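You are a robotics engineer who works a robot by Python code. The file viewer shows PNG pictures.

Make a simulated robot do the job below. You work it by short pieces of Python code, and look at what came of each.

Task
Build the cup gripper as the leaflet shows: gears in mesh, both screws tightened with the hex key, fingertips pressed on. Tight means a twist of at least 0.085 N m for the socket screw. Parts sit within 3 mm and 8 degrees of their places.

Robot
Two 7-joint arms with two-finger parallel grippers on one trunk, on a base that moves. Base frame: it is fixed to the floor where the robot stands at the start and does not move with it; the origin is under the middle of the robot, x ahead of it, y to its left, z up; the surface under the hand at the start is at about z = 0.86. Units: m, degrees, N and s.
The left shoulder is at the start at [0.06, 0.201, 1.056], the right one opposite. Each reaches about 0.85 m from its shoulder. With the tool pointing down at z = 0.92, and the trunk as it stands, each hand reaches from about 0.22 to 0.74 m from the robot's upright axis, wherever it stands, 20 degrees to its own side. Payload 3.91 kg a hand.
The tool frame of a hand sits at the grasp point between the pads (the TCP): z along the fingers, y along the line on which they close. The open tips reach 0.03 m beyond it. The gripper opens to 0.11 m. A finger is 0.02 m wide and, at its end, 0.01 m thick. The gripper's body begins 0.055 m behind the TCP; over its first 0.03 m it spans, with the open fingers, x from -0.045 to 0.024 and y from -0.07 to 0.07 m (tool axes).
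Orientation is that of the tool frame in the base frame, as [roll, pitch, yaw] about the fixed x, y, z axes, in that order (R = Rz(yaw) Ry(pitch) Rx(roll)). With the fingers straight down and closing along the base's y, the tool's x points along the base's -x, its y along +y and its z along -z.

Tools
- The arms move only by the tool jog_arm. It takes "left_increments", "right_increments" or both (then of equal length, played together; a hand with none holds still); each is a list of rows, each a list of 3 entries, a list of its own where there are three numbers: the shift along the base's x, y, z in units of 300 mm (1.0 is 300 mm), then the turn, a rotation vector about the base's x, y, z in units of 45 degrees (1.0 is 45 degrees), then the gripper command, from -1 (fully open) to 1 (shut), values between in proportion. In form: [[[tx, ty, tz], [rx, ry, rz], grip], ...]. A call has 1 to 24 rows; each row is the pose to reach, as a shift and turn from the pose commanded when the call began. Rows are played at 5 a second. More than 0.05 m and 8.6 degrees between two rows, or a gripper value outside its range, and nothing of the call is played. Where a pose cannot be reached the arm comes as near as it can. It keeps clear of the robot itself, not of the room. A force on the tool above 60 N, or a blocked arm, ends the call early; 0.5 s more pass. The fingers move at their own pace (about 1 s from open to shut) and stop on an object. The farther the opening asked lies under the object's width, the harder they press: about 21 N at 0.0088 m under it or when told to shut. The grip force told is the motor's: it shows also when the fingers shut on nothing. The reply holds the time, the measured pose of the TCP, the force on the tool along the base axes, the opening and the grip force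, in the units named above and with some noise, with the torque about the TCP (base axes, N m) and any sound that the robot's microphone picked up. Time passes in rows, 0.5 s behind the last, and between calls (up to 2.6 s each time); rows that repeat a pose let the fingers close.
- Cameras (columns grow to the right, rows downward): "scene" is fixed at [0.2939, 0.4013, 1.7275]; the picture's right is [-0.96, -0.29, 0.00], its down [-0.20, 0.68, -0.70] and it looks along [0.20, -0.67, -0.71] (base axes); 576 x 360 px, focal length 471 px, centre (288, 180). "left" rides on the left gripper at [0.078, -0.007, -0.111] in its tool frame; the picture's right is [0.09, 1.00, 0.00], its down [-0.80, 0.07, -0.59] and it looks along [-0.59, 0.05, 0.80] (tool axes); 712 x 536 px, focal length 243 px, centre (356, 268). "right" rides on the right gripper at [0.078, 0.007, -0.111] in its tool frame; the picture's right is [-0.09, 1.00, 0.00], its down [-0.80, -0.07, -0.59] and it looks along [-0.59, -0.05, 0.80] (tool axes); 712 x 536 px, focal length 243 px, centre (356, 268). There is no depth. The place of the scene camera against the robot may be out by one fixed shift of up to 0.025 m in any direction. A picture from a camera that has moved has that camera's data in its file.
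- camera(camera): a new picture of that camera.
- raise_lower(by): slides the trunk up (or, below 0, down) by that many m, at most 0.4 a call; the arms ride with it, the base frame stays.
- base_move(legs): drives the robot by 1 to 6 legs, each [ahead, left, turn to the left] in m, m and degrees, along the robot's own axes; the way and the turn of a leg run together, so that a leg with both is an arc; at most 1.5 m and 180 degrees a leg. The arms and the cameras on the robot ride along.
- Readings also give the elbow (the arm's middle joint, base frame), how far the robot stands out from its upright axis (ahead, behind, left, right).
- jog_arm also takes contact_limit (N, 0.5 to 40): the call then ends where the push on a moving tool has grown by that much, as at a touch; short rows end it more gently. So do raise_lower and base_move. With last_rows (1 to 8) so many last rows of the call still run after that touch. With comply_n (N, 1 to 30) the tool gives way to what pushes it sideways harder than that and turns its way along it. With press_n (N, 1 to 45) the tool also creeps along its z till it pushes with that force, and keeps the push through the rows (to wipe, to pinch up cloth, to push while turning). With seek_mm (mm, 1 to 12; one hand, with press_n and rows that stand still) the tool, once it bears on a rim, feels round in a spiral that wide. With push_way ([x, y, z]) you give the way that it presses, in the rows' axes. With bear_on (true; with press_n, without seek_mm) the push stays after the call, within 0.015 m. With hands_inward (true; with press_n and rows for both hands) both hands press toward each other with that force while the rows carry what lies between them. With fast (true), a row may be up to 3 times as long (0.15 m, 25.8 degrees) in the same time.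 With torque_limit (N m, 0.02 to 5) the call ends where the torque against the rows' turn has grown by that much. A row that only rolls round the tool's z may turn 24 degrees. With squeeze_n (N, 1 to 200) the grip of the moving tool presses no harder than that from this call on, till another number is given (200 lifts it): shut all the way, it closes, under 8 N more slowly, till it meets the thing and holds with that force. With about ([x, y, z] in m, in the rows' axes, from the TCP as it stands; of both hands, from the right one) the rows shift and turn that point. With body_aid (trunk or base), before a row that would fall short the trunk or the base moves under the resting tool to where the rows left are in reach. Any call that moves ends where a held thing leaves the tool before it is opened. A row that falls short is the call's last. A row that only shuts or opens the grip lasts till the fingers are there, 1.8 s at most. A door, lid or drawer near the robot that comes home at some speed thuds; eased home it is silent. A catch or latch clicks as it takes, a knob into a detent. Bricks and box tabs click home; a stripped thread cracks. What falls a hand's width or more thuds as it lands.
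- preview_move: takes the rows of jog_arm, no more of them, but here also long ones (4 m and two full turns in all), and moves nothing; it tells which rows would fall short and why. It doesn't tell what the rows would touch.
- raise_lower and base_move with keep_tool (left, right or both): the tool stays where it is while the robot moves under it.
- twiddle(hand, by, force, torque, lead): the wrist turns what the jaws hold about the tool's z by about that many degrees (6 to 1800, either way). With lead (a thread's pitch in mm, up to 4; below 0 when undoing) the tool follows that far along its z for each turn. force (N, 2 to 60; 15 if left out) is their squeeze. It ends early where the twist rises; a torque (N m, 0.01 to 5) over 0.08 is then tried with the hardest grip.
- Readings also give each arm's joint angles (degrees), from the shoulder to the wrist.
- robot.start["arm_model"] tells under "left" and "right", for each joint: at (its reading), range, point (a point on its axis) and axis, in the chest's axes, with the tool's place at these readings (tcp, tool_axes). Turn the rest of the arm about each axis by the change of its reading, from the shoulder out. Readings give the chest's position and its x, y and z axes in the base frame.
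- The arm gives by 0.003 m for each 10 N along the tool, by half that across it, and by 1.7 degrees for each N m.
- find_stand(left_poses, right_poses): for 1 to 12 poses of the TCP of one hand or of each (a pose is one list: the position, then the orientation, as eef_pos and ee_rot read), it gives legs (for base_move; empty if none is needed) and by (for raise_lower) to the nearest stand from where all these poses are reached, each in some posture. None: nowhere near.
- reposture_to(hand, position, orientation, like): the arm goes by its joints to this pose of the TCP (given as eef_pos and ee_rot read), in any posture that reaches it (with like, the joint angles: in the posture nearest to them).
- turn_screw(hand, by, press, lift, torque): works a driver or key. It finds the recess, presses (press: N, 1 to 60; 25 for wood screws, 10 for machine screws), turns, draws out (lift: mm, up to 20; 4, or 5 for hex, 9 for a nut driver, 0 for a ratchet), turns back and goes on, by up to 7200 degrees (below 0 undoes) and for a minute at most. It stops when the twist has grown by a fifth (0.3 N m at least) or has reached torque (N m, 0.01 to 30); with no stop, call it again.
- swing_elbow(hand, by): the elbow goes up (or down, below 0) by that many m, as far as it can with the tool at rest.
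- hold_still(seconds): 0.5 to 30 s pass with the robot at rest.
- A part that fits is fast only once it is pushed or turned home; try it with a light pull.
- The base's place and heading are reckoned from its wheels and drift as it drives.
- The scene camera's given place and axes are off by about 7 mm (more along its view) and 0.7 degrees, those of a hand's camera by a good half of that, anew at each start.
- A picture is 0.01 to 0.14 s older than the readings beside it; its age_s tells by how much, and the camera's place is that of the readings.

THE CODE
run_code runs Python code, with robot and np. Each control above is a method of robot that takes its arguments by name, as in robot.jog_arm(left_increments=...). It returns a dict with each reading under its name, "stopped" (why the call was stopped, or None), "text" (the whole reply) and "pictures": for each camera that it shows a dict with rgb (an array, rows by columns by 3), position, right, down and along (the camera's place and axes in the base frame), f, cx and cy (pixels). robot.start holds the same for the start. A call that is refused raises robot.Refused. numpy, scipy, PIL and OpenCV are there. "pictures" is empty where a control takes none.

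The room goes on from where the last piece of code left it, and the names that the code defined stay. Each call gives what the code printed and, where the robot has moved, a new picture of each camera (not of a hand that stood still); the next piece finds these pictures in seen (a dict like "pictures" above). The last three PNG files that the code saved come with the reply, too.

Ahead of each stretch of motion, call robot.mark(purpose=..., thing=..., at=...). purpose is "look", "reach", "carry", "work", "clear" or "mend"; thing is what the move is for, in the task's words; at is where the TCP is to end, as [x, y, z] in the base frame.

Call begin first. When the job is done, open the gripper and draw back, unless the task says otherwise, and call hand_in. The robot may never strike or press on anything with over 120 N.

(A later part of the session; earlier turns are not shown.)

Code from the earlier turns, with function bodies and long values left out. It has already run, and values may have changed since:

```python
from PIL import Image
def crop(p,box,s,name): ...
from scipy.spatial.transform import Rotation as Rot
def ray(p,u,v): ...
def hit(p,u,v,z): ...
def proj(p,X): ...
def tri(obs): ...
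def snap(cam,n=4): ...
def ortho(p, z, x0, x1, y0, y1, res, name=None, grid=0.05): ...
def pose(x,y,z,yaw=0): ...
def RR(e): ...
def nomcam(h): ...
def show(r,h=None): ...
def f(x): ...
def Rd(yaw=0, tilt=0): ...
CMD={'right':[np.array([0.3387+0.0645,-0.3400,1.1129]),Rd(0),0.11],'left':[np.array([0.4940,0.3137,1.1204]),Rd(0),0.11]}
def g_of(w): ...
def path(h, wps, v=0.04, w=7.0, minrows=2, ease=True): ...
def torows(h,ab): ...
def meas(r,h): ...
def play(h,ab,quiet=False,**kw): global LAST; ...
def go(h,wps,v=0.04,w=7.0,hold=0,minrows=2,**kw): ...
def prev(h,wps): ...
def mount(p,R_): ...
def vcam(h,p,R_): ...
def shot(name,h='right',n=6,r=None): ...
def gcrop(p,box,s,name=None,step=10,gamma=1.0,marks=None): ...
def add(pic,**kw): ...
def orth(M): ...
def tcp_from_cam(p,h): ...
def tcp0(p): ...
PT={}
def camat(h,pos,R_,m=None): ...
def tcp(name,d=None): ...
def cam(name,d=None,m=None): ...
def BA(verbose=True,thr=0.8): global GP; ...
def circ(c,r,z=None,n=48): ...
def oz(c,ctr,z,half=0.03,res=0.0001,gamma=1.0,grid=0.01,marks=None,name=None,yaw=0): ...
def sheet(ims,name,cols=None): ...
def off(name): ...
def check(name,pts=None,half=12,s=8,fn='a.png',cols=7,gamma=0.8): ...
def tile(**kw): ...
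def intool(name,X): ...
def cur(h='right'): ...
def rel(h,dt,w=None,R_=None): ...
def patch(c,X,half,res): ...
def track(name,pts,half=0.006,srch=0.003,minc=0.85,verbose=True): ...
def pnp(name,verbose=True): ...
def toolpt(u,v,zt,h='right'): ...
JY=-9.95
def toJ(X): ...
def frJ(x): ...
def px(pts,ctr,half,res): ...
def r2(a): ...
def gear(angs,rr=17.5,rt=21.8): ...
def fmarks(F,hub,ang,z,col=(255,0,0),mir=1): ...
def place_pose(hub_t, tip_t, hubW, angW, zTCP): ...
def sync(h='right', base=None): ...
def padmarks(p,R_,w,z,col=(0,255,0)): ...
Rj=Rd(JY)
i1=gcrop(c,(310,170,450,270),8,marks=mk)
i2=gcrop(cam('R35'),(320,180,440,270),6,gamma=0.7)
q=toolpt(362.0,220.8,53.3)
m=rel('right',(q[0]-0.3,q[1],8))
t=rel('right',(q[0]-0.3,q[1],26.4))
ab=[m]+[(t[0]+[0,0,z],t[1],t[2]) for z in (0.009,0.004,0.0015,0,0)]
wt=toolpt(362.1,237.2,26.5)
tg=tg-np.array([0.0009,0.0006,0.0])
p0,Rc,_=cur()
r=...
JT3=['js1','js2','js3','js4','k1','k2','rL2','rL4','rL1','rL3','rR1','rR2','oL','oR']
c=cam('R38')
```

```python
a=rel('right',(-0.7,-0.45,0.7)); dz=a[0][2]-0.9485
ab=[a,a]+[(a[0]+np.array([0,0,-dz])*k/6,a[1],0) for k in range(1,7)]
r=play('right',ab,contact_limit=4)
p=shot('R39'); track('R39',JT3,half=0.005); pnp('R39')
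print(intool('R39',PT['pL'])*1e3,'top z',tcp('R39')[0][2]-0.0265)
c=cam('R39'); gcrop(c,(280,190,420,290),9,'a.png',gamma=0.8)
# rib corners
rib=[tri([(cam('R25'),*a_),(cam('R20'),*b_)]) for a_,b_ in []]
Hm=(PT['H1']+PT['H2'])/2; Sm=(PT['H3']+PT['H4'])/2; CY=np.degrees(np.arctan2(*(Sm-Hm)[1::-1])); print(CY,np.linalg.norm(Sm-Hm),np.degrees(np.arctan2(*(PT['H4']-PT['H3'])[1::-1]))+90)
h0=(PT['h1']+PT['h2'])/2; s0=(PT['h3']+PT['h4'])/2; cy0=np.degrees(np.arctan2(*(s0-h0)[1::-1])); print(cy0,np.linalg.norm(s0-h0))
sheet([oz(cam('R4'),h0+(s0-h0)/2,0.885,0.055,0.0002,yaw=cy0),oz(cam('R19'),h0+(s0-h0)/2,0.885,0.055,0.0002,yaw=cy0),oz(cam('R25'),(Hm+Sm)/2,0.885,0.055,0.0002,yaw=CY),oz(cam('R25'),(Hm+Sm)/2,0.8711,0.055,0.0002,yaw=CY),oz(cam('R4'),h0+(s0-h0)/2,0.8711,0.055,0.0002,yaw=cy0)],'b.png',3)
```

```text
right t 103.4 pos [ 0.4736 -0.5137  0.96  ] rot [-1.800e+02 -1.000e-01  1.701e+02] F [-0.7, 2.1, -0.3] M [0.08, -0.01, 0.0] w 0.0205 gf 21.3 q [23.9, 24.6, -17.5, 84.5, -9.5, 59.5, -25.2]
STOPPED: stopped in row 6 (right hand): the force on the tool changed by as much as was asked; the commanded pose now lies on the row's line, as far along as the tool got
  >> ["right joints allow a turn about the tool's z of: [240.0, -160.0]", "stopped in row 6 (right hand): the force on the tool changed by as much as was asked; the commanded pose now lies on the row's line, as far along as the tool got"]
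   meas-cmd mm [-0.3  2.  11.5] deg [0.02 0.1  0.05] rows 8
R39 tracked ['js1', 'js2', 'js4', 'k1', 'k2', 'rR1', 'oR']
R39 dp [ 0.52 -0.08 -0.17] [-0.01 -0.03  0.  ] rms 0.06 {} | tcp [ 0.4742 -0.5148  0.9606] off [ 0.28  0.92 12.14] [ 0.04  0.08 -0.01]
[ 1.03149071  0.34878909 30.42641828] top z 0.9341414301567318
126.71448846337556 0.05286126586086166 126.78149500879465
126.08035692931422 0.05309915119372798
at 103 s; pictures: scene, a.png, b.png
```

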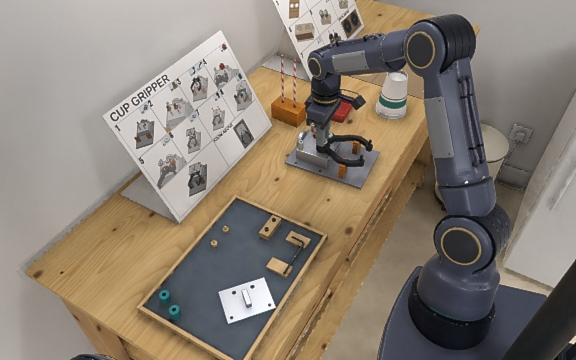

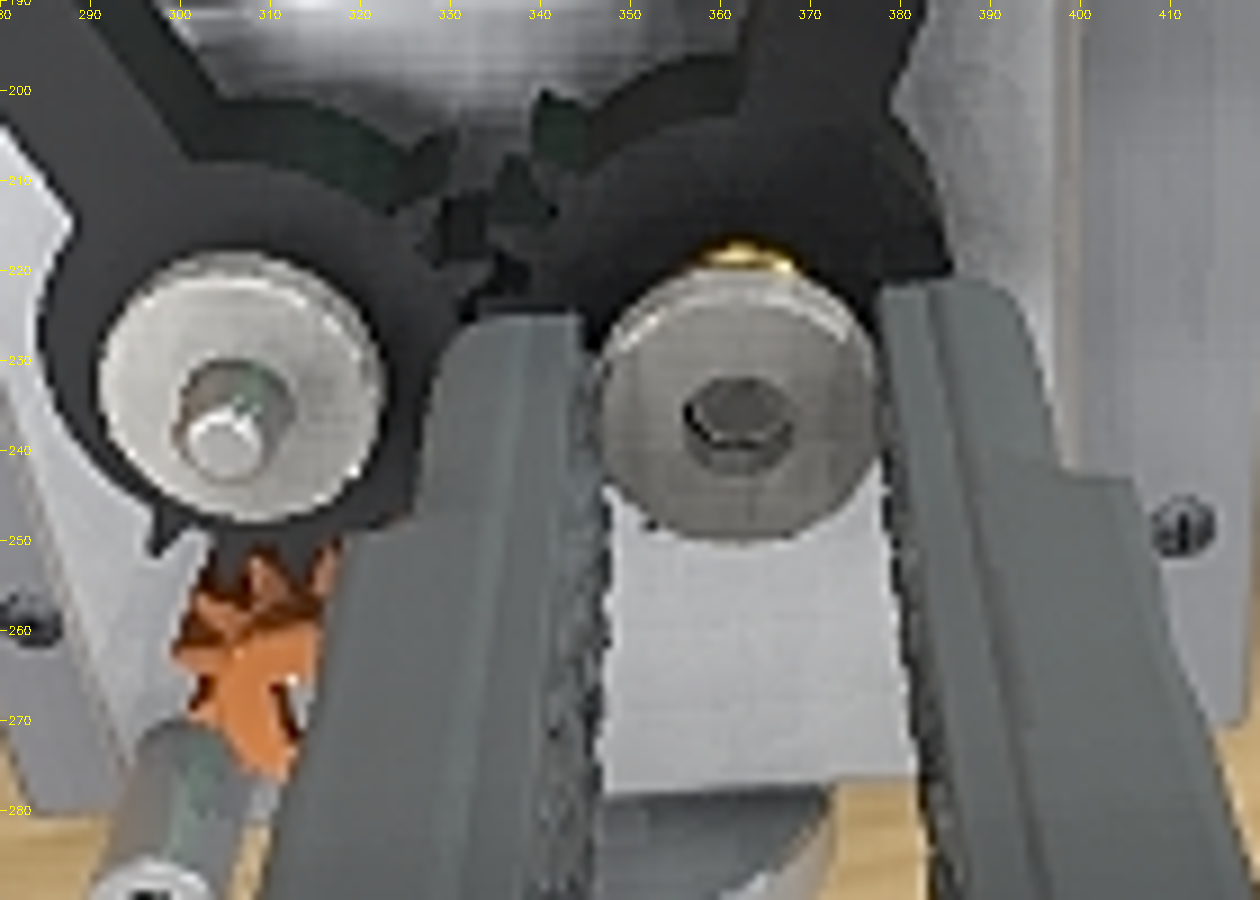

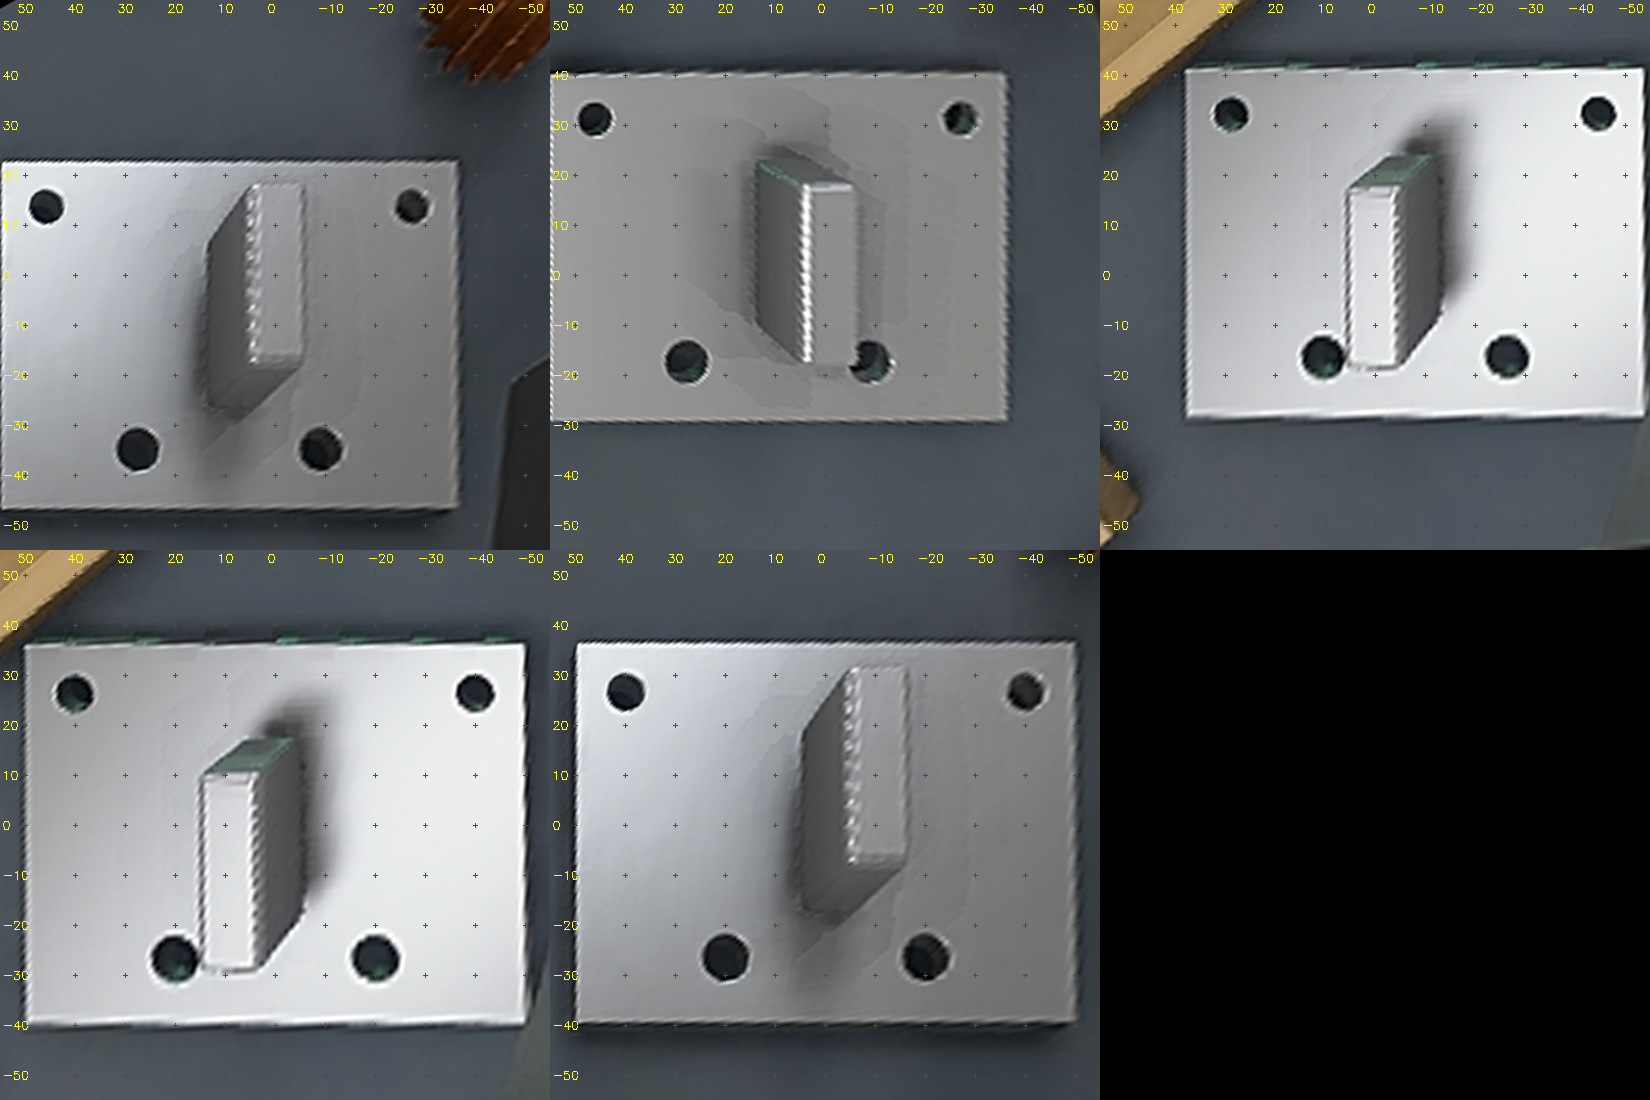

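```python
CMD['right'][0][2]=0.9602
a=rel('right',(0.0,0.55,0.0)); dz=a[0][2]-0.9485
ab=[a]+[(a[0]+np.array([0,0,-dz])*k/6,a[1],0) for k in range(1,7)]
r=play('right',ab,contact_limit=6)
p=shot('R40'); track('R40',JT3,half=0.005); pnp('R40')
print(intool('R40',PT['pL'])*1e3,'top z',tcp('R40')[0][2]-0.0265)
c=cam('R40'); gcrop(c,(280,190,420,290),9,'a.png',gamma=0.8)
```

```text
right t 105.0 pos [ 0.4745 -0.5148  0.9498] rot [-179.9    0.   170.1] F [-2.1, -0.4, 3.0] M [-0.04, 0.03, 0.01] w 0.0205 gf 20.8 q [24.2, 25.4, -17.5, 85.2, -9.4, 57.8, -25.2]
  >> ["right joints allow a turn about the tool's z of: [240.0, -160.0]"]
   meas-cmd mm [0.5 0.4 1.3] deg [-0.1   0.02  0.05] rows 7
R40 tracked ['js1', 'js2', 'js4', 'k1', 'k2', 'rR1']
R40 dp [-0.    0.76 -0.26] [ 0.05 -0.    0.03] rms 0.09 {} | tcp [ 0.4743 -0.5145  0.9501] off [0.36 0.68 1.65] [-0.07 -0.01  0.01]
[ 1.20397043  0.05451181 19.93065755] top z 0.9236478875291915
at 105 s; pictures: scene, right, a.png
```

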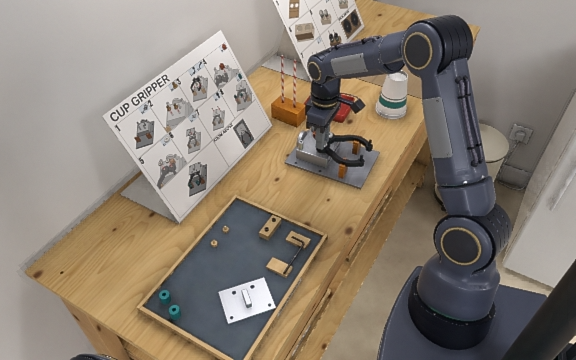

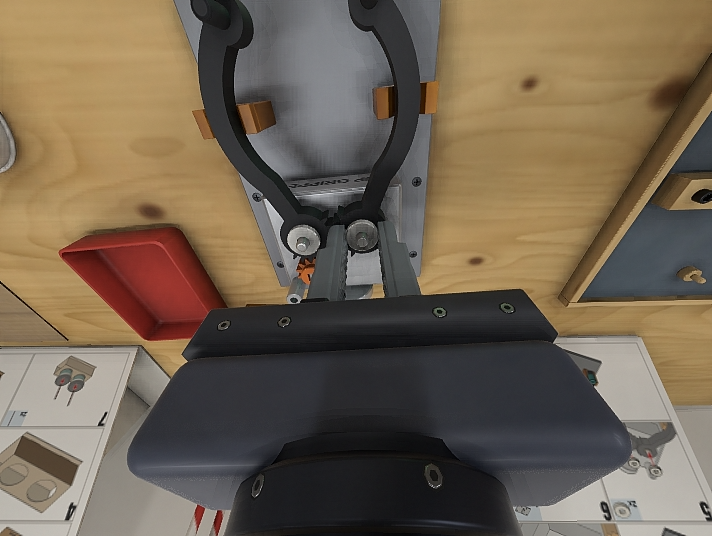

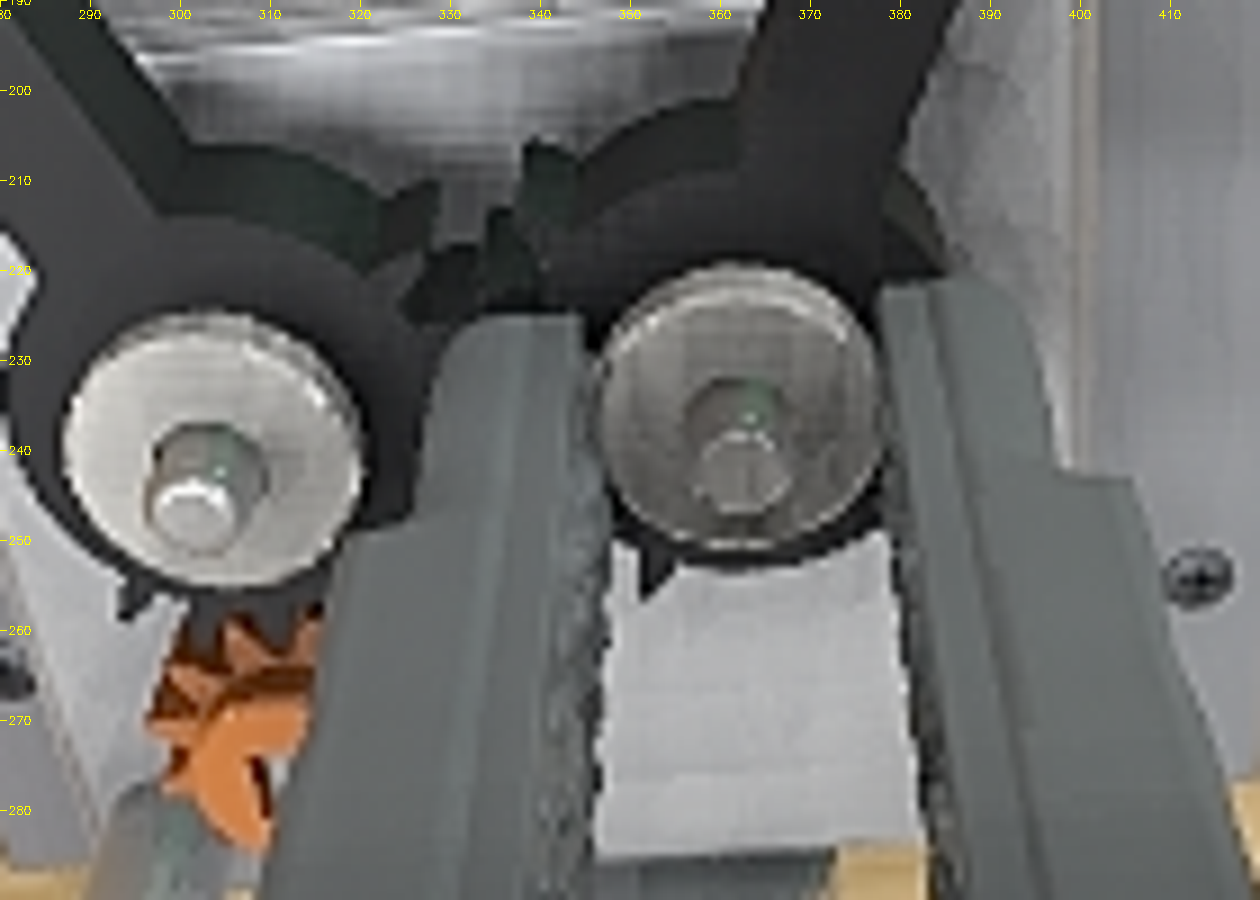

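```python
p0,Rc,_=cur()
robot.mark(purpose='clear',thing='washer',at=(p0+[0,0,0.035]).tolist())
r=play('right',[(p0+[0,0,0.001],Rc,0.027)]*2+[(p0+[0,0,z],Rc,0.027) for z in (0.007,0.019,0.035)],quiet=True)
p=shot('R41',n=4)
RC=Rd(CY); gC=np.r_[((Hm+Sm)/2)[:2],0.9035]
robot.mark(purpose='reach',thing='cover plate',at=gC.tolist())
tg=gC+[-0.0005,-0.0005,0.019]
wps=[((0.48,-0.46,0.99),Rd(5),0.027),((0.505,-0.25,0.98),Rd(65),0.026),((0.519,-0.075,0.955),Rd(CY-6),0.024),(tg+[0,0,0.012],RC,0.024),(tg,RC,0.024)]
print(prev('right',wps))
r=go('right',wps,v=0.045,w=7.8,hold=1)
p=shot('R42'); track('R42',['H1','H2','H3','H4','kb2','kb1','t1','t2','bk1','bk2','bk3','trNL','k1','k2']); pnp('R42')
c=cam('R42')
gcrop(c,(260,150,460,300),7,'a.png',marks=[(proj(c,np.array([PT[n] for n in ['H1','H2','H3','H4']])),(255,0,0))])
print(intool('R42',gC)*1e3)
gcrop(cam('R41'),(270,170,430,290),7,'b.png',gamma=0.7)
```

```text
every row is in reach
right t 111.6 pos [ 0.5186 -0.0574  0.9199] rot [179.9   0.  -53.2] F [0.4, 0.1, 0.1] M [0.04, 0.0, 0.03] w 0.0251 gf 0.1 q [-10.7, 41.9, 15.7, 98.7, -35.9, 54.9, -78.7]
  >> ["right joints allow a turn about the tool's z of: [330.0, -110.0]"]
   meas-cmd mm [-1.2 -0.7 -2.6] deg [-0.06  0.08  0.09] rows 21
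R42 tracked ['H1', 'H2', 'kb2', 'kb1', 't1', 't2']
R42 dp [ 1.27 -0.68  0.61] [-0.01  0.    0.01] rms 0.41 {'t1': [-1.2, 0.3]} | tcp [ 0.52   -0.0576  0.9213] off [ 0.14 -0.93 -1.22] [0.05 0.   0.08]
[-0.91933268 -1.13725669 17.7837538 ]
at 112 s; pictures: scene, right, a.png, b.png
```

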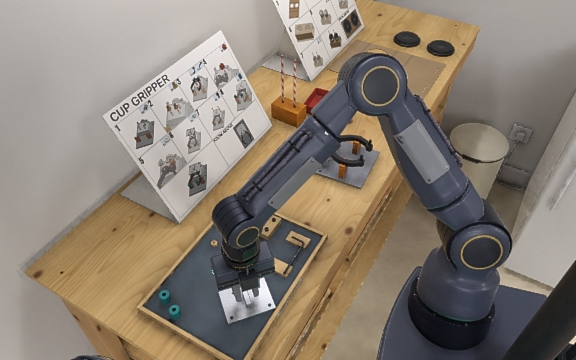

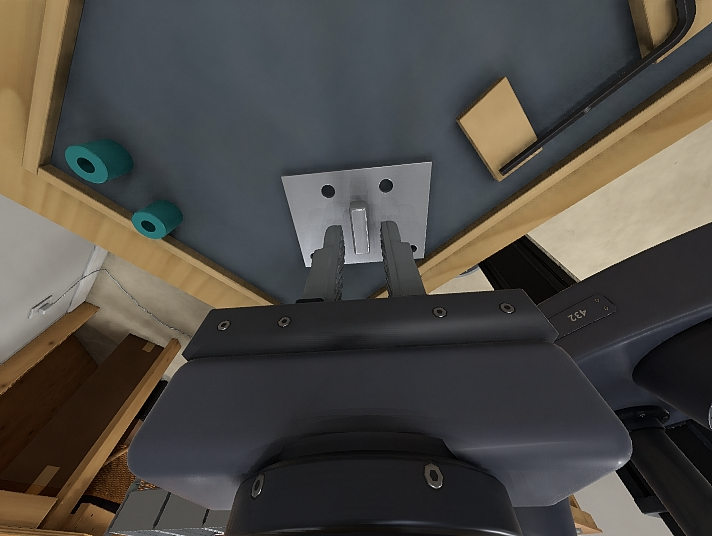

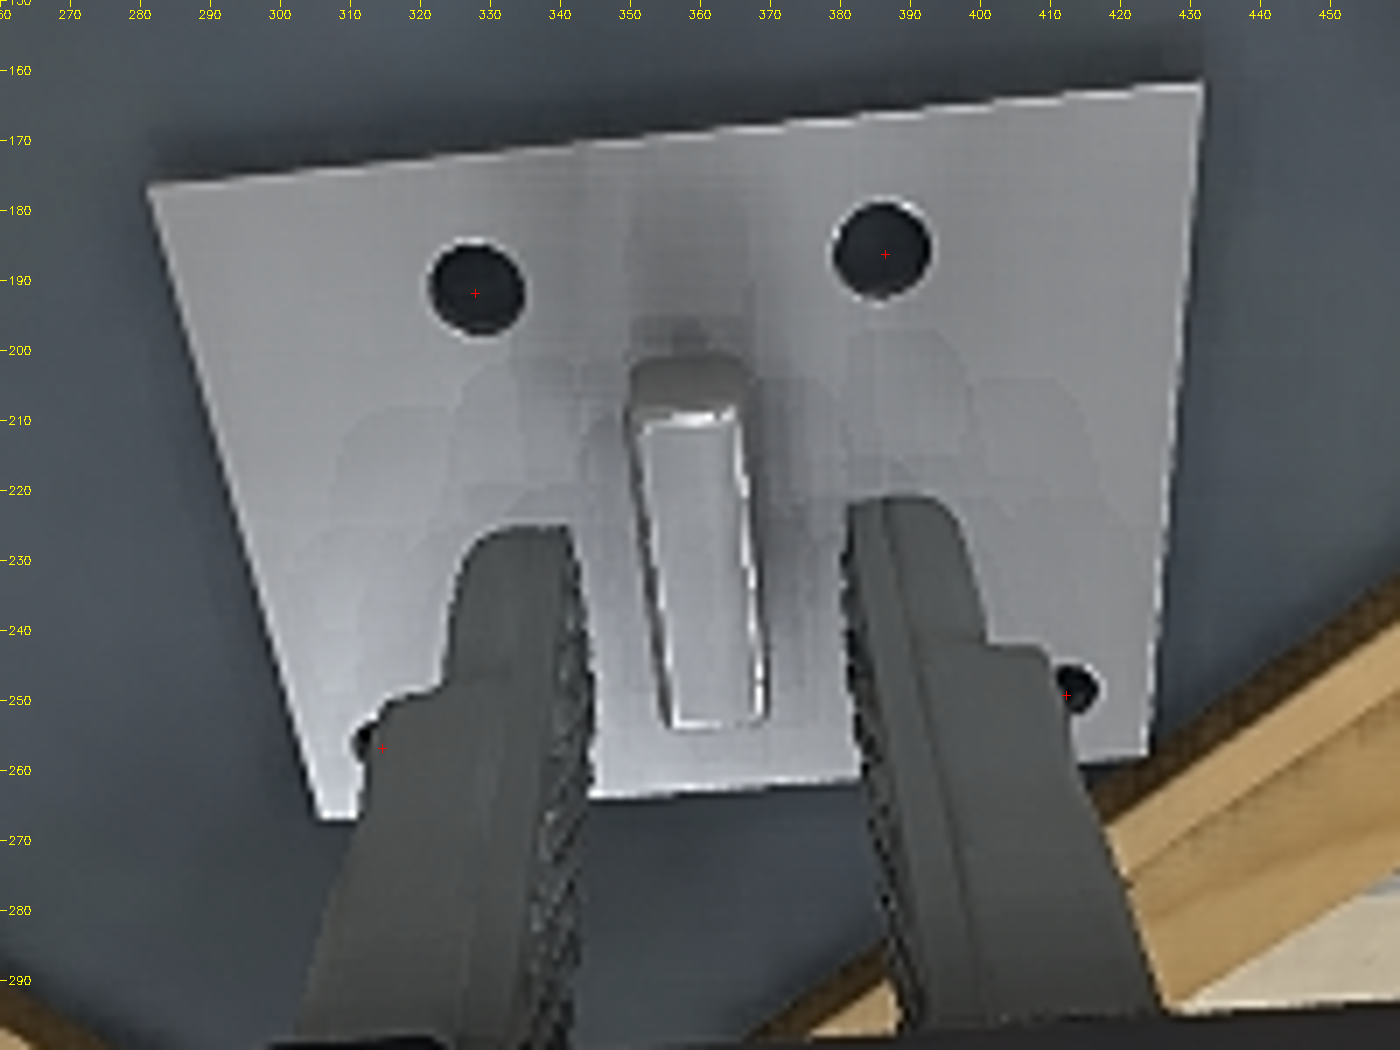

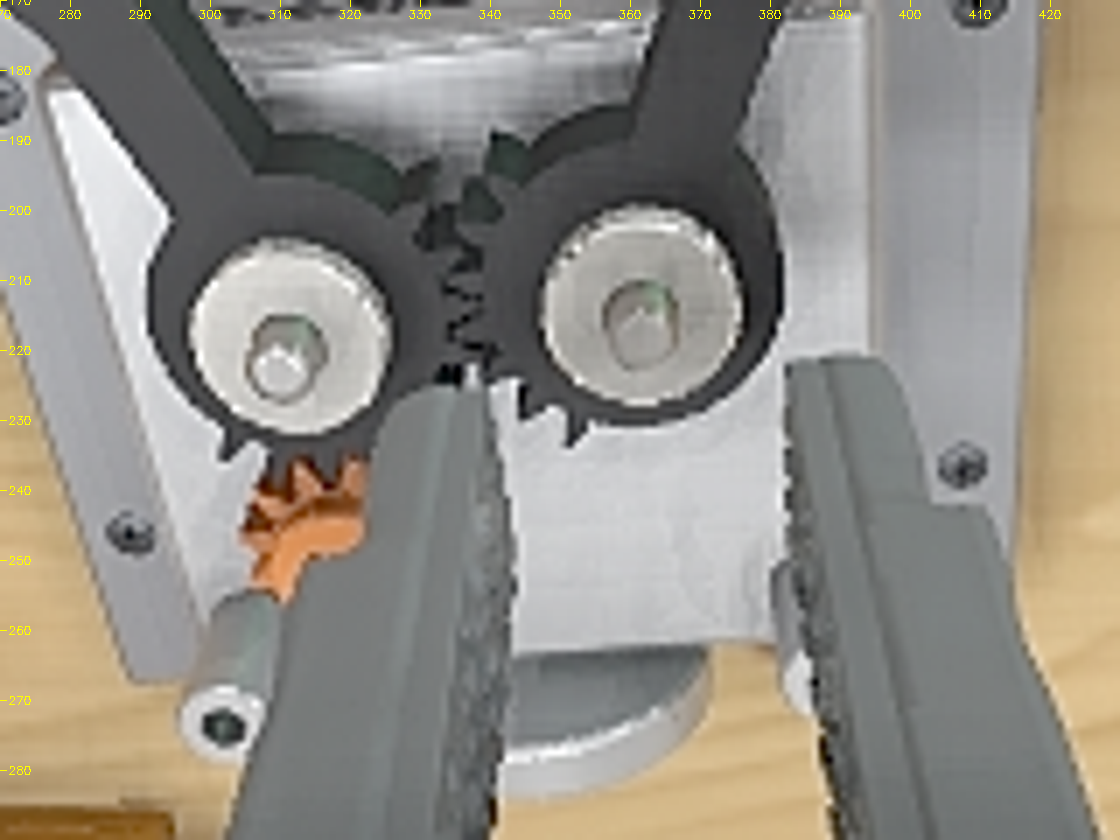

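```python
m=rel('right',(-0.5,-1.1,6)); t=rel('right',(-0.5,-1.1,17.0))
ab=[m]+[(t[0]+[0,0,z],t[1],t[2]) for z in (0.005,0.0015,0,0)]+[(t[0],t[1],0)]
r=play('right',ab)
p=shot('R43'); track('R43',['kb2','kb1','t1','t2']); pnp('R43')
c=cam('R43'); ztC=(tcp('R43')[0][2]-PT['h1'][2])*1000; print(ztC)
def blob(p,u,v,rad,dark=True):
    g=p['rgb'].astype(float).mean(2); u0,v0=int(u),int(v)
    sub=g[v0-rad:v0+rad+1,u0-rad:u0+rad+1]; lo,hi=np.percentile(sub,8),np.percentile(sub,75)
    w=np.clip((hi-sub)/(hi-lo),0,1); w=np.clip((w-0.25)/0.5,0,1)
    V,U=np.mgrid[v0-rad:v0+rad+1,u0-rad:u0+rad+1]
    return np.array([(w*U).sum(),(w*V).sum()])/w.sum()+0.5
hs=[blob(c,*proj(c,PT[n]),11) for n in ('H1','H2')]; print(hs)
HT=[toolpt(*q,ztC) for q in hs]; print(HT,np.linalg.norm(HT[0]-HT[1]))
gcrop(c,(260,150,460,300),7,'a.png',marks=[(np.array(hs),(255,0,0))])
```

```text
right t 113.3 pos [ 0.5213 -0.0554  0.9054] rot [179.8   0.  -53.2] F [0.6, -0.6, -0.1] M [-0.01, 0.01, 0.0] w 0.0115 gf 21.8 q [-10.8, 44.0, 14.9, 98.6, -36.9, 53.1, -78.0]
  >> ["right joints allow a turn about the tool's z of: [320.0, -110.0]"]
   meas-cmd mm [ 0.9  0.2 -0.1] deg [-0.12  0.16  0.09] rows 6
R43 tracked ['kb2', 'kb1', 't1', 't2']
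R43 dp [ 0.4  -0.57 -0.48] [0.03 0.06 0.01] rms 0.51 {'t1': [-1.2, 0.2]} | tcp [ 0.5213 -0.0556  0.9057] off [0.92 0.07 0.23] [0.04 0.18 0.08]
34.592400677068035
[array([390.09419011, 192.71841042]), array([327.42251067, 198.5772883 ])]
[array([26.6253337 , 19.9607246 , 34.59240068]), array([ 26.55941716, -19.92339924,  34.59240068])] 39.884178303244525
at 113 s; pictures: scene, right, a.png
```

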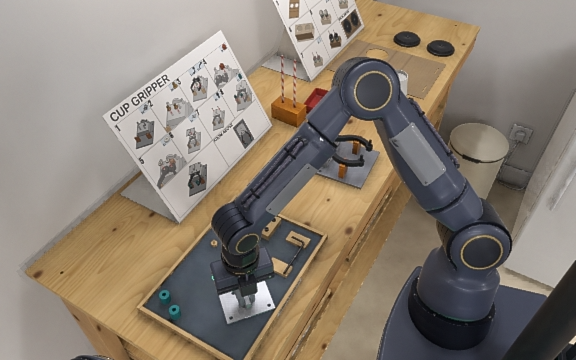

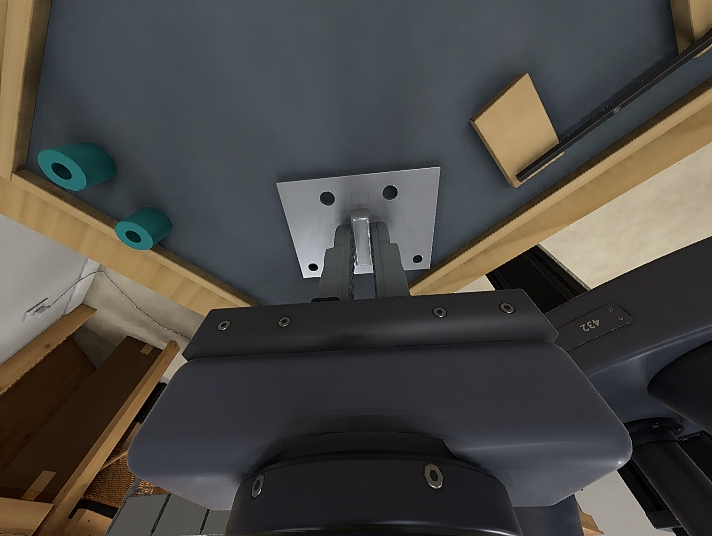

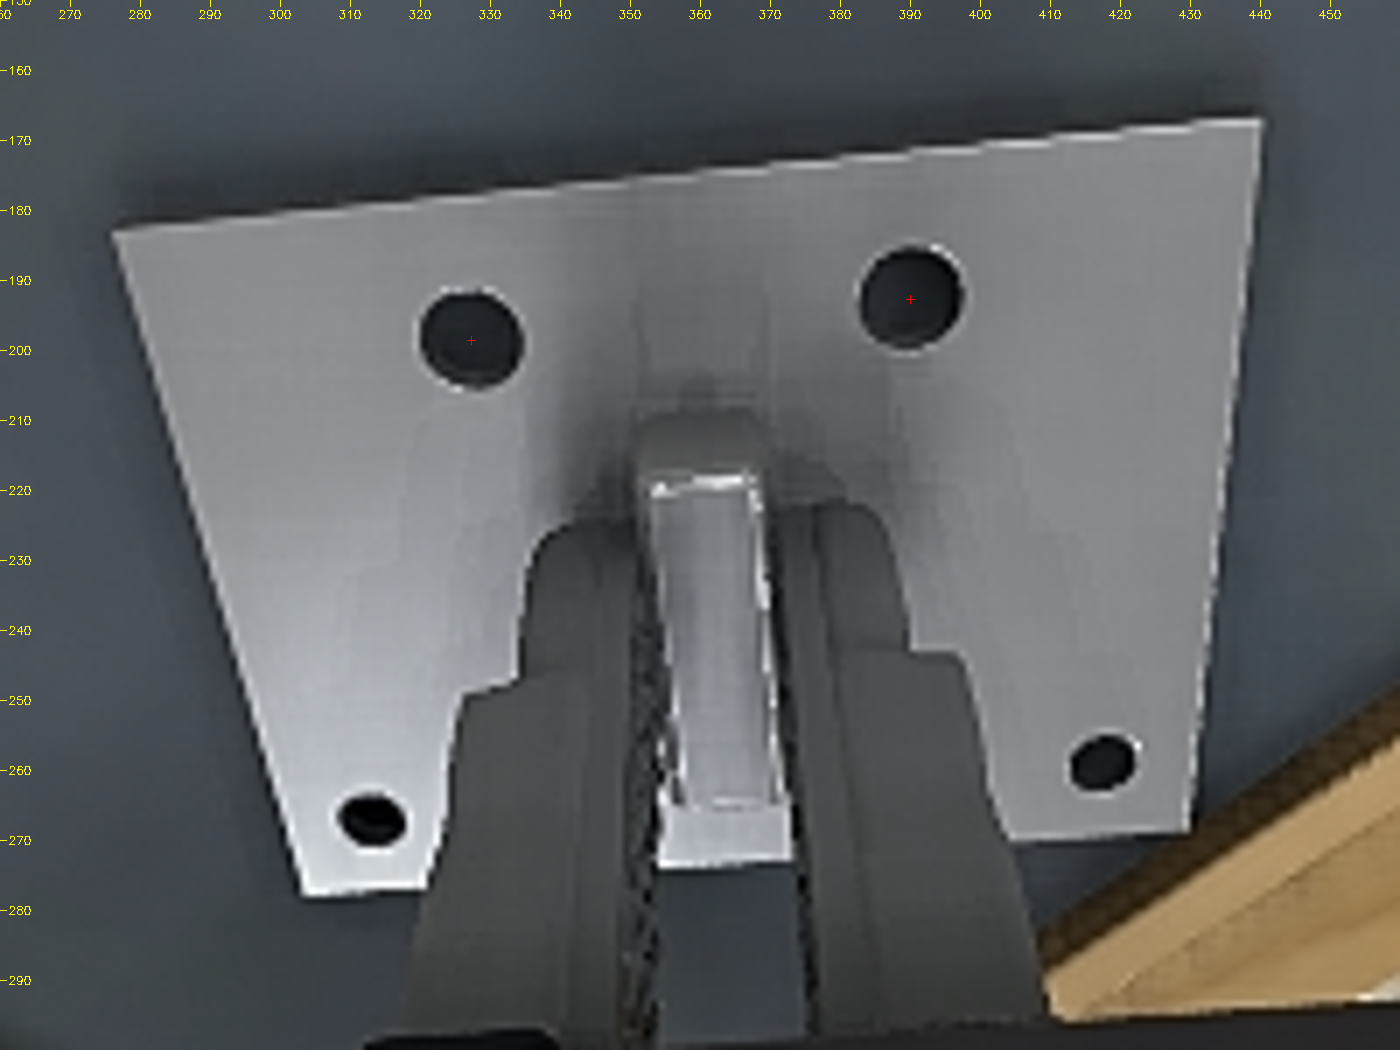

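```python
hm=(HT[0]+HT[1])/2
pm=(PT['pL']+PT['pR'])/2
tg=pm-Rj.apply(hm/1000); tg[2]=0.9712; tg=tg-np.array([0.0008,0.0008,0.0])
robot.mark(purpose='carry',thing='cover plate',at=[tg[0],tg[1],0.963])
p0,Rc,_=cur()
r=go('right',[(p0+[0,0,0.04],Rc,0),((0.517,-0.11,0.985),Rd(110),0),((0.505,-0.33,1.0),Rd(45),0),(tg+[0.002,0.02,0.022],Rd(JY+5),0),(tg+[0,0,0.008],Rj,0),(tg,Rj,0)],v=0.045,w=7.8,hold=1)
p=shot('R44')
track('R44',['js1','js3','k1','k2','rL2','rL4','rL1','rL3','rR1','rR2','rR4'],half=0.005); pnp('R44')
print(intool('R44',PT['pL'])*1e3,intool('R44',PT['pR'])*1e3)
c=cam('R44'); gcrop(c,(260,150,460,300),7,'a.png',marks=[(proj(c,circ(PT['pL'],0.003)),(255,0,0),'c'),(proj(c,circ(PT['pR'],0.003)),(255,0,0),'c'),(np.array(hs),(0,255,0))])
```

```text
right t 118.3 pos [ 0.4963 -0.541   0.9703] rot [-179.9   -0.2  170.2] F [-0.4, 0.3, -0.1] M [-0.09, -0.05, 0.02] w 0.0115 gf 21.2 q [26.1, 28.4, -16.4, 75.1, -8.5, 64.6, -27.2]
  >> ["right joints allow a turn about the tool's z of: [240.0, -160.0]"]
   meas-cmd mm [ 1.2 -1.6 -0.9] deg [-0.06  0.21  0.15] rows 22
R44 tracked ['js1', 'js3', 'k1', 'k2', 'rL4']
R44 dp [-0.6   0.37  0.13] [-0.02  0.    0.02] rms 0.11 {} | tcp [ 0.4959 -0.5404  0.971 ] off [ 0.79 -1.01 -0.22] [-0.06  0.14  0.2 ]
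[26.77425603 21.97874734 40.79365803] [ 26.81589504 -18.06504281  40.96669258]
at 118 s; pictures: scene, right, a.png
```

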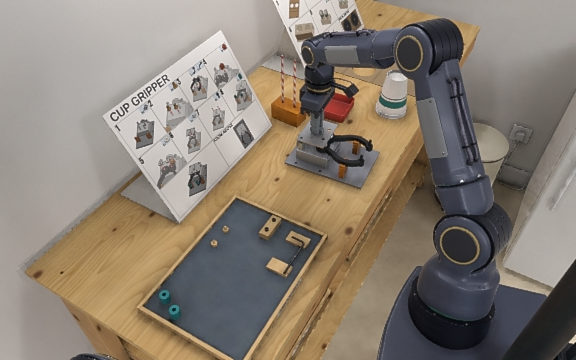

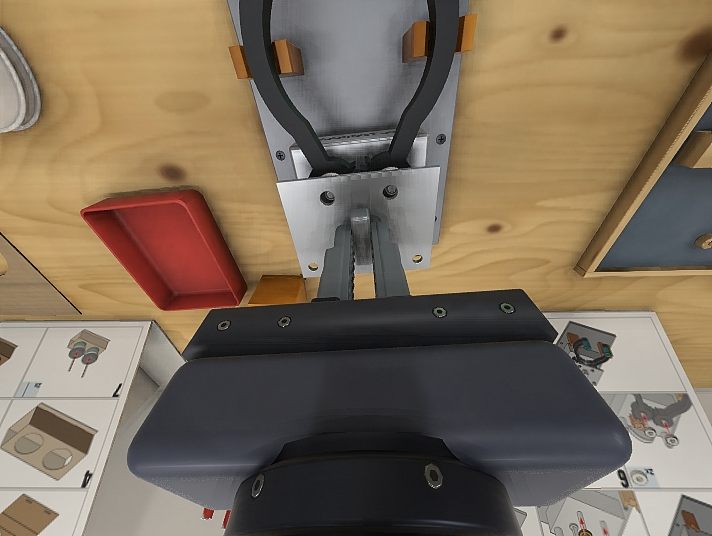

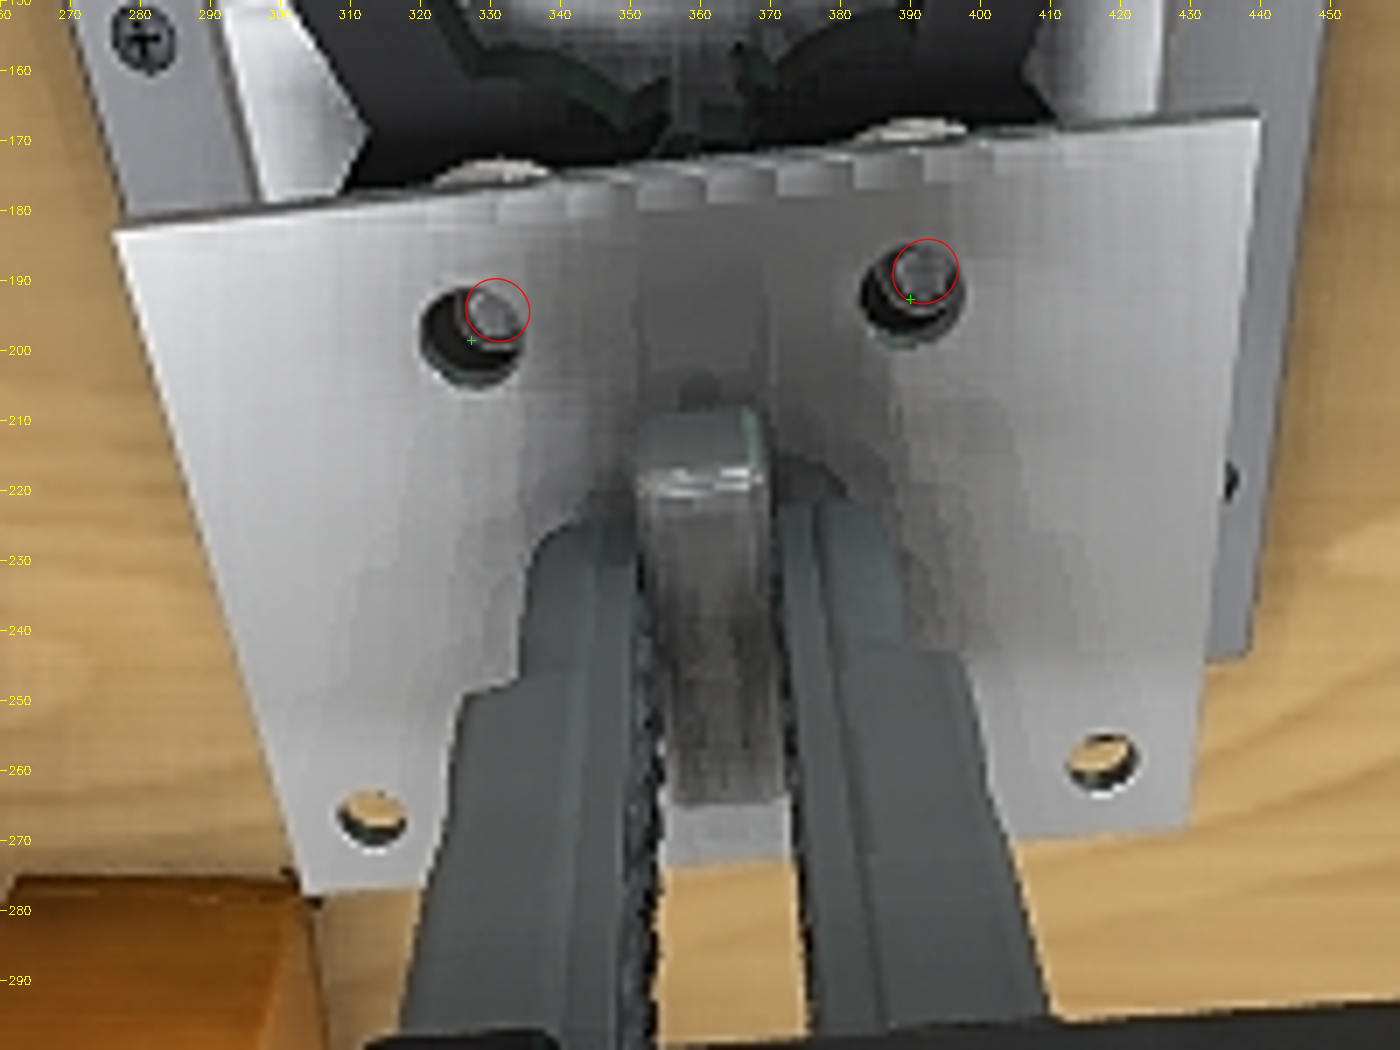

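```python
a=rel('right',(0.0,1.75,0.5)); a=(a[0],Rot.from_euler('z',-0.1,degrees=True)*a[1],0); dz=a[0][2]-0.9612
ab=[a,a]+[(a[0]+np.array([0,0,-dz])*k/6,a[1],0) for k in range(1,7)]
r=play('right',ab,contact_limit=6)
p=shot('R45')
track('R45',['js1','js3','k1','k2','rL2','rL4','rL1','rL3','rR1','rR2','rR4'],half=0.005); pnp('R45')
print(intool('R45',PT['pL'])*1e3,intool('R45',PT['pR'])*1e3,'top z',tcp('R45')[0][2]-ztC/1000)
print(intool('R45',PT['oL'])*1e3,intool('R45',PT['oR'])*1e3,toolpt(417.7,258.7,ztC),toolpt(313.2,266.9,ztC))
c=cam('R45'); gcrop(c,(260,150,460,300),7,'a.png')
```

```text
right t 120.3 pos [ 0.4962 -0.5379  0.9625] rot [-1.799e+02  1.000e-01  1.698e+02] F [-0.2, -0.3, 2.3] M [0.07, -0.09, 0.01] w 0.0115 gf 21.3 q [26.2, 28.8, -16.5, 76.2, -8.3, 63.1, -26.7]
  >> ["right joints allow a turn about the tool's z of: [240.0, -160.0]"]
   meas-cmd mm [ 0.8 -0.2  1.3] deg [-0.12 -0.08 -0.15] rows 8
R45 tracked ['js1', 'js3', 'k1', 'k2', 'rL4']
R45 dp [-0.21 -0.13  0.23] [0.01 0.02 0.01] rms 0.12 {} | tcp [ 0.4956 -0.5379  0.9626] off [ 0.14 -0.29  1.36] [-0.05 -0.   -0.11]
[26.25521251 19.40962459 32.32662547] [ 26.00981101 -20.63353798  32.47398118] top z 0.9279701182453938
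[-26.39118409  39.77373311  38.22989527] [-26.61134211 -40.02858384  38.33831965] [-25.80557099  40.00924271  34.59240068] [-26.18228348 -39.88949563  34.59240068]
at 120 s; pictures: scene, right, a.png
```

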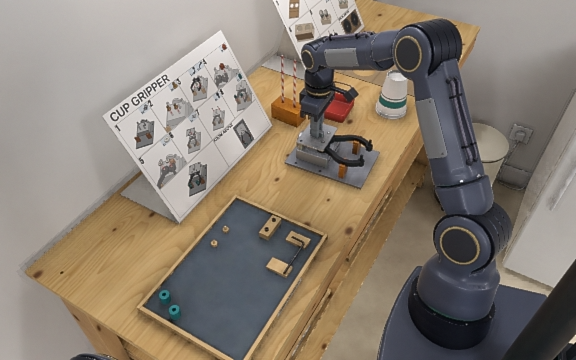

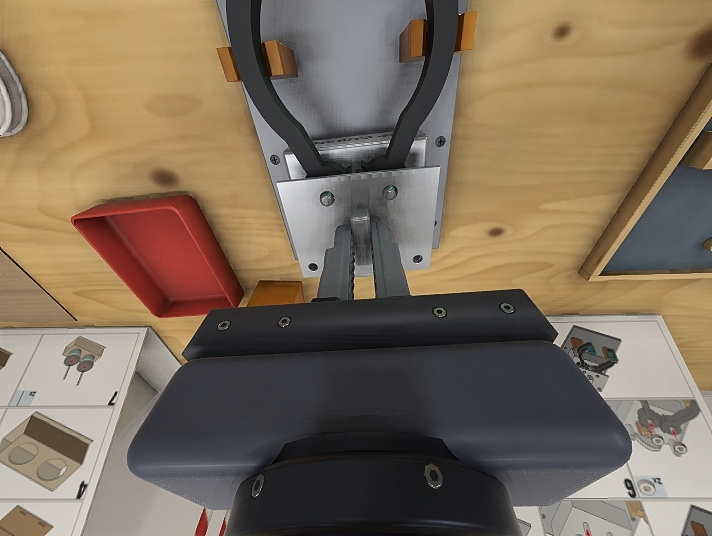

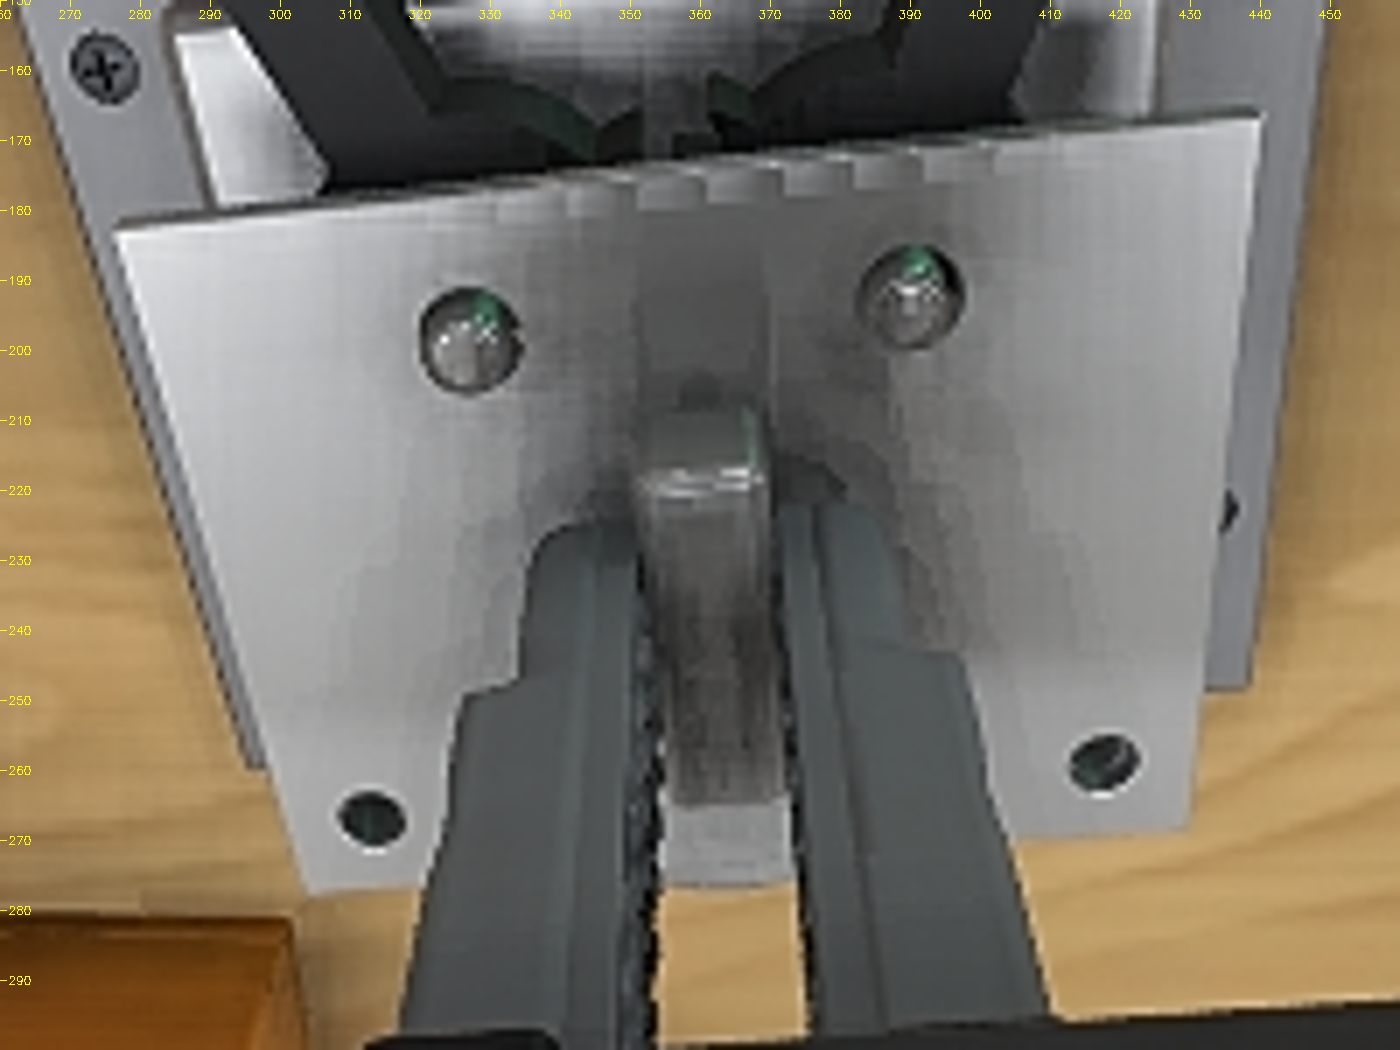

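```python
p0,Rc,_=cur()
robot.mark(purpose='clear',thing='cover plate',at=(p0+[0,0,0.03]).tolist())
r=play('right',[(p0+[0,0,0.001],Rc,0.022)]*2+[(p0+[0,0,z],Rc,0.022) for z in (0.007,0.018,0.032)],quiet=True)
p=shot('R46',n=4)
print(PT['s1'],PT['s2'],PT['bk1'])
RS=Rd(-13); gS=np.r_[PT['s1'][:2],0.9142]
robot.mark(purpose='reach',thing='socket screw',at=gS.tolist())
tg=gS+[-0.0005,-0.0007,0.009]
r=go('right',[((0.503,-0.48,0.998),Rd(-10.5),0.022),((0.524,-0.29,0.96),RS,0.02),(tg+[0,0,0.014],RS,0.019),(tg,RS,0.019)],v=0.045,hold=1)
p=shot('R47'); track('R47',['kb2','kb1','t1','t2','bk1','bk2','bk3','k1','k2','js1','js2']); pnp('R47')
c=cam('R47')
gcrop(c,(320,190,440,280),10,'a.png',gamma=0.7,marks=[(proj(c,circ(PT[n],0.005)),(255,0,0),'c') for n in ('s1','s2')])
print(intool('R47',PT['s1'])*1e3)
track('R46',['js1','js3','k1','k2','rL2','rL4','rL1','rL3','rR1','rR2','rR4'],half=0.005); pnp('R46')
c=cam('R46'); gcrop(c,(260,150,460,300),7,'b.png',marks=[(proj(c,circ(PT[n],0.0035,0.928)),(255,0,0),'c') for n in ('oL','oR')])
for o in [[('R6',80,455),('S0',295,59.5),('R1',138,390)],[('R6',107,471),('S0',282,55.5),('R1',128,376)],[('R6',80,455),('S0',295,59.5),('R1',128,376)],[('R6',107,471),('S0',282,55.5),('R1',138,390)]]: print(tri([(cam(a_),u,v) for a_,u,v in o]))
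```

```text
[ 0.52765649 -0.26216997  0.88841687] [ 0.53514887 -0.23142281  0.88846533] [ 0.54975961 -0.22050566  0.88334202]
right t 124.1 pos [ 0.5256 -0.26    0.923 ] rot [179.8  -0.3 167. ] F [0.6, 0.7, -0.6] M [0.02, 0.01, 0.01] w 0.0194 gf 0.0 q [-5.6, 30.2, -13.2, 101.7, -17.8, 48.2, 19.0]
  >> ["right joints allow a turn about the tool's z of: [220.0, -220.0]"]
   meas-cmd mm [-1.6  2.9 -0.2] deg [ 0.26  0.25 -0.  ] rows 10
R47 tracked ['kb2', 'kb1', 't2', 'bk1', 'k1', 'k2', 'js1', 'js2']
R47 dp [-0.33 -0.01 -0.08] [-0.14 -0.01 -0.  ] rms 0.26 {} | tcp [ 0.5261 -0.26    0.9222] off [-1.06  2.86 -0.98] [0.04 0.21 0.02]
[-2.13033417 -1.7532901  33.79428492]
R46 tracked ['js1', 'js3', 'k1', 'k2', 'rL4', 'rL3']
R46 dp [-0.27 -0.1   0.29] [ 0.05 -0.01  0.04] rms 0.43 {'rL4': [-1.3, 0.3]} | tcp [ 0.4948 -0.5373  0.9936] off [-0.66  0.31  0.42] [ 0.03 -0.05 -0.12]
(array([ 0.58926337, -0.64576423,  1.07153809]), [[5.1, 19.5], [-1.2, 0.7], [-6.3, -8.4]])
(array([ 0.62907531, -0.68510935,  1.053387  ]), [[-8.3, -11.1], [1.6, 1.0], [5.3, 9.0]])
(array([ 0.59147389, -0.66143006,  1.06224636]), [[-2.0, 2.0], [-0.4, 0.7], [-1.2, 0.0]])
(array([ 0.63115948, -0.67500021,  1.06026729]), [[-1.5, 1.1], [-0.2, 0.5], [-0.6, 0.2]])
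at 124 s; pictures: scene, right, a.png, b.png
```

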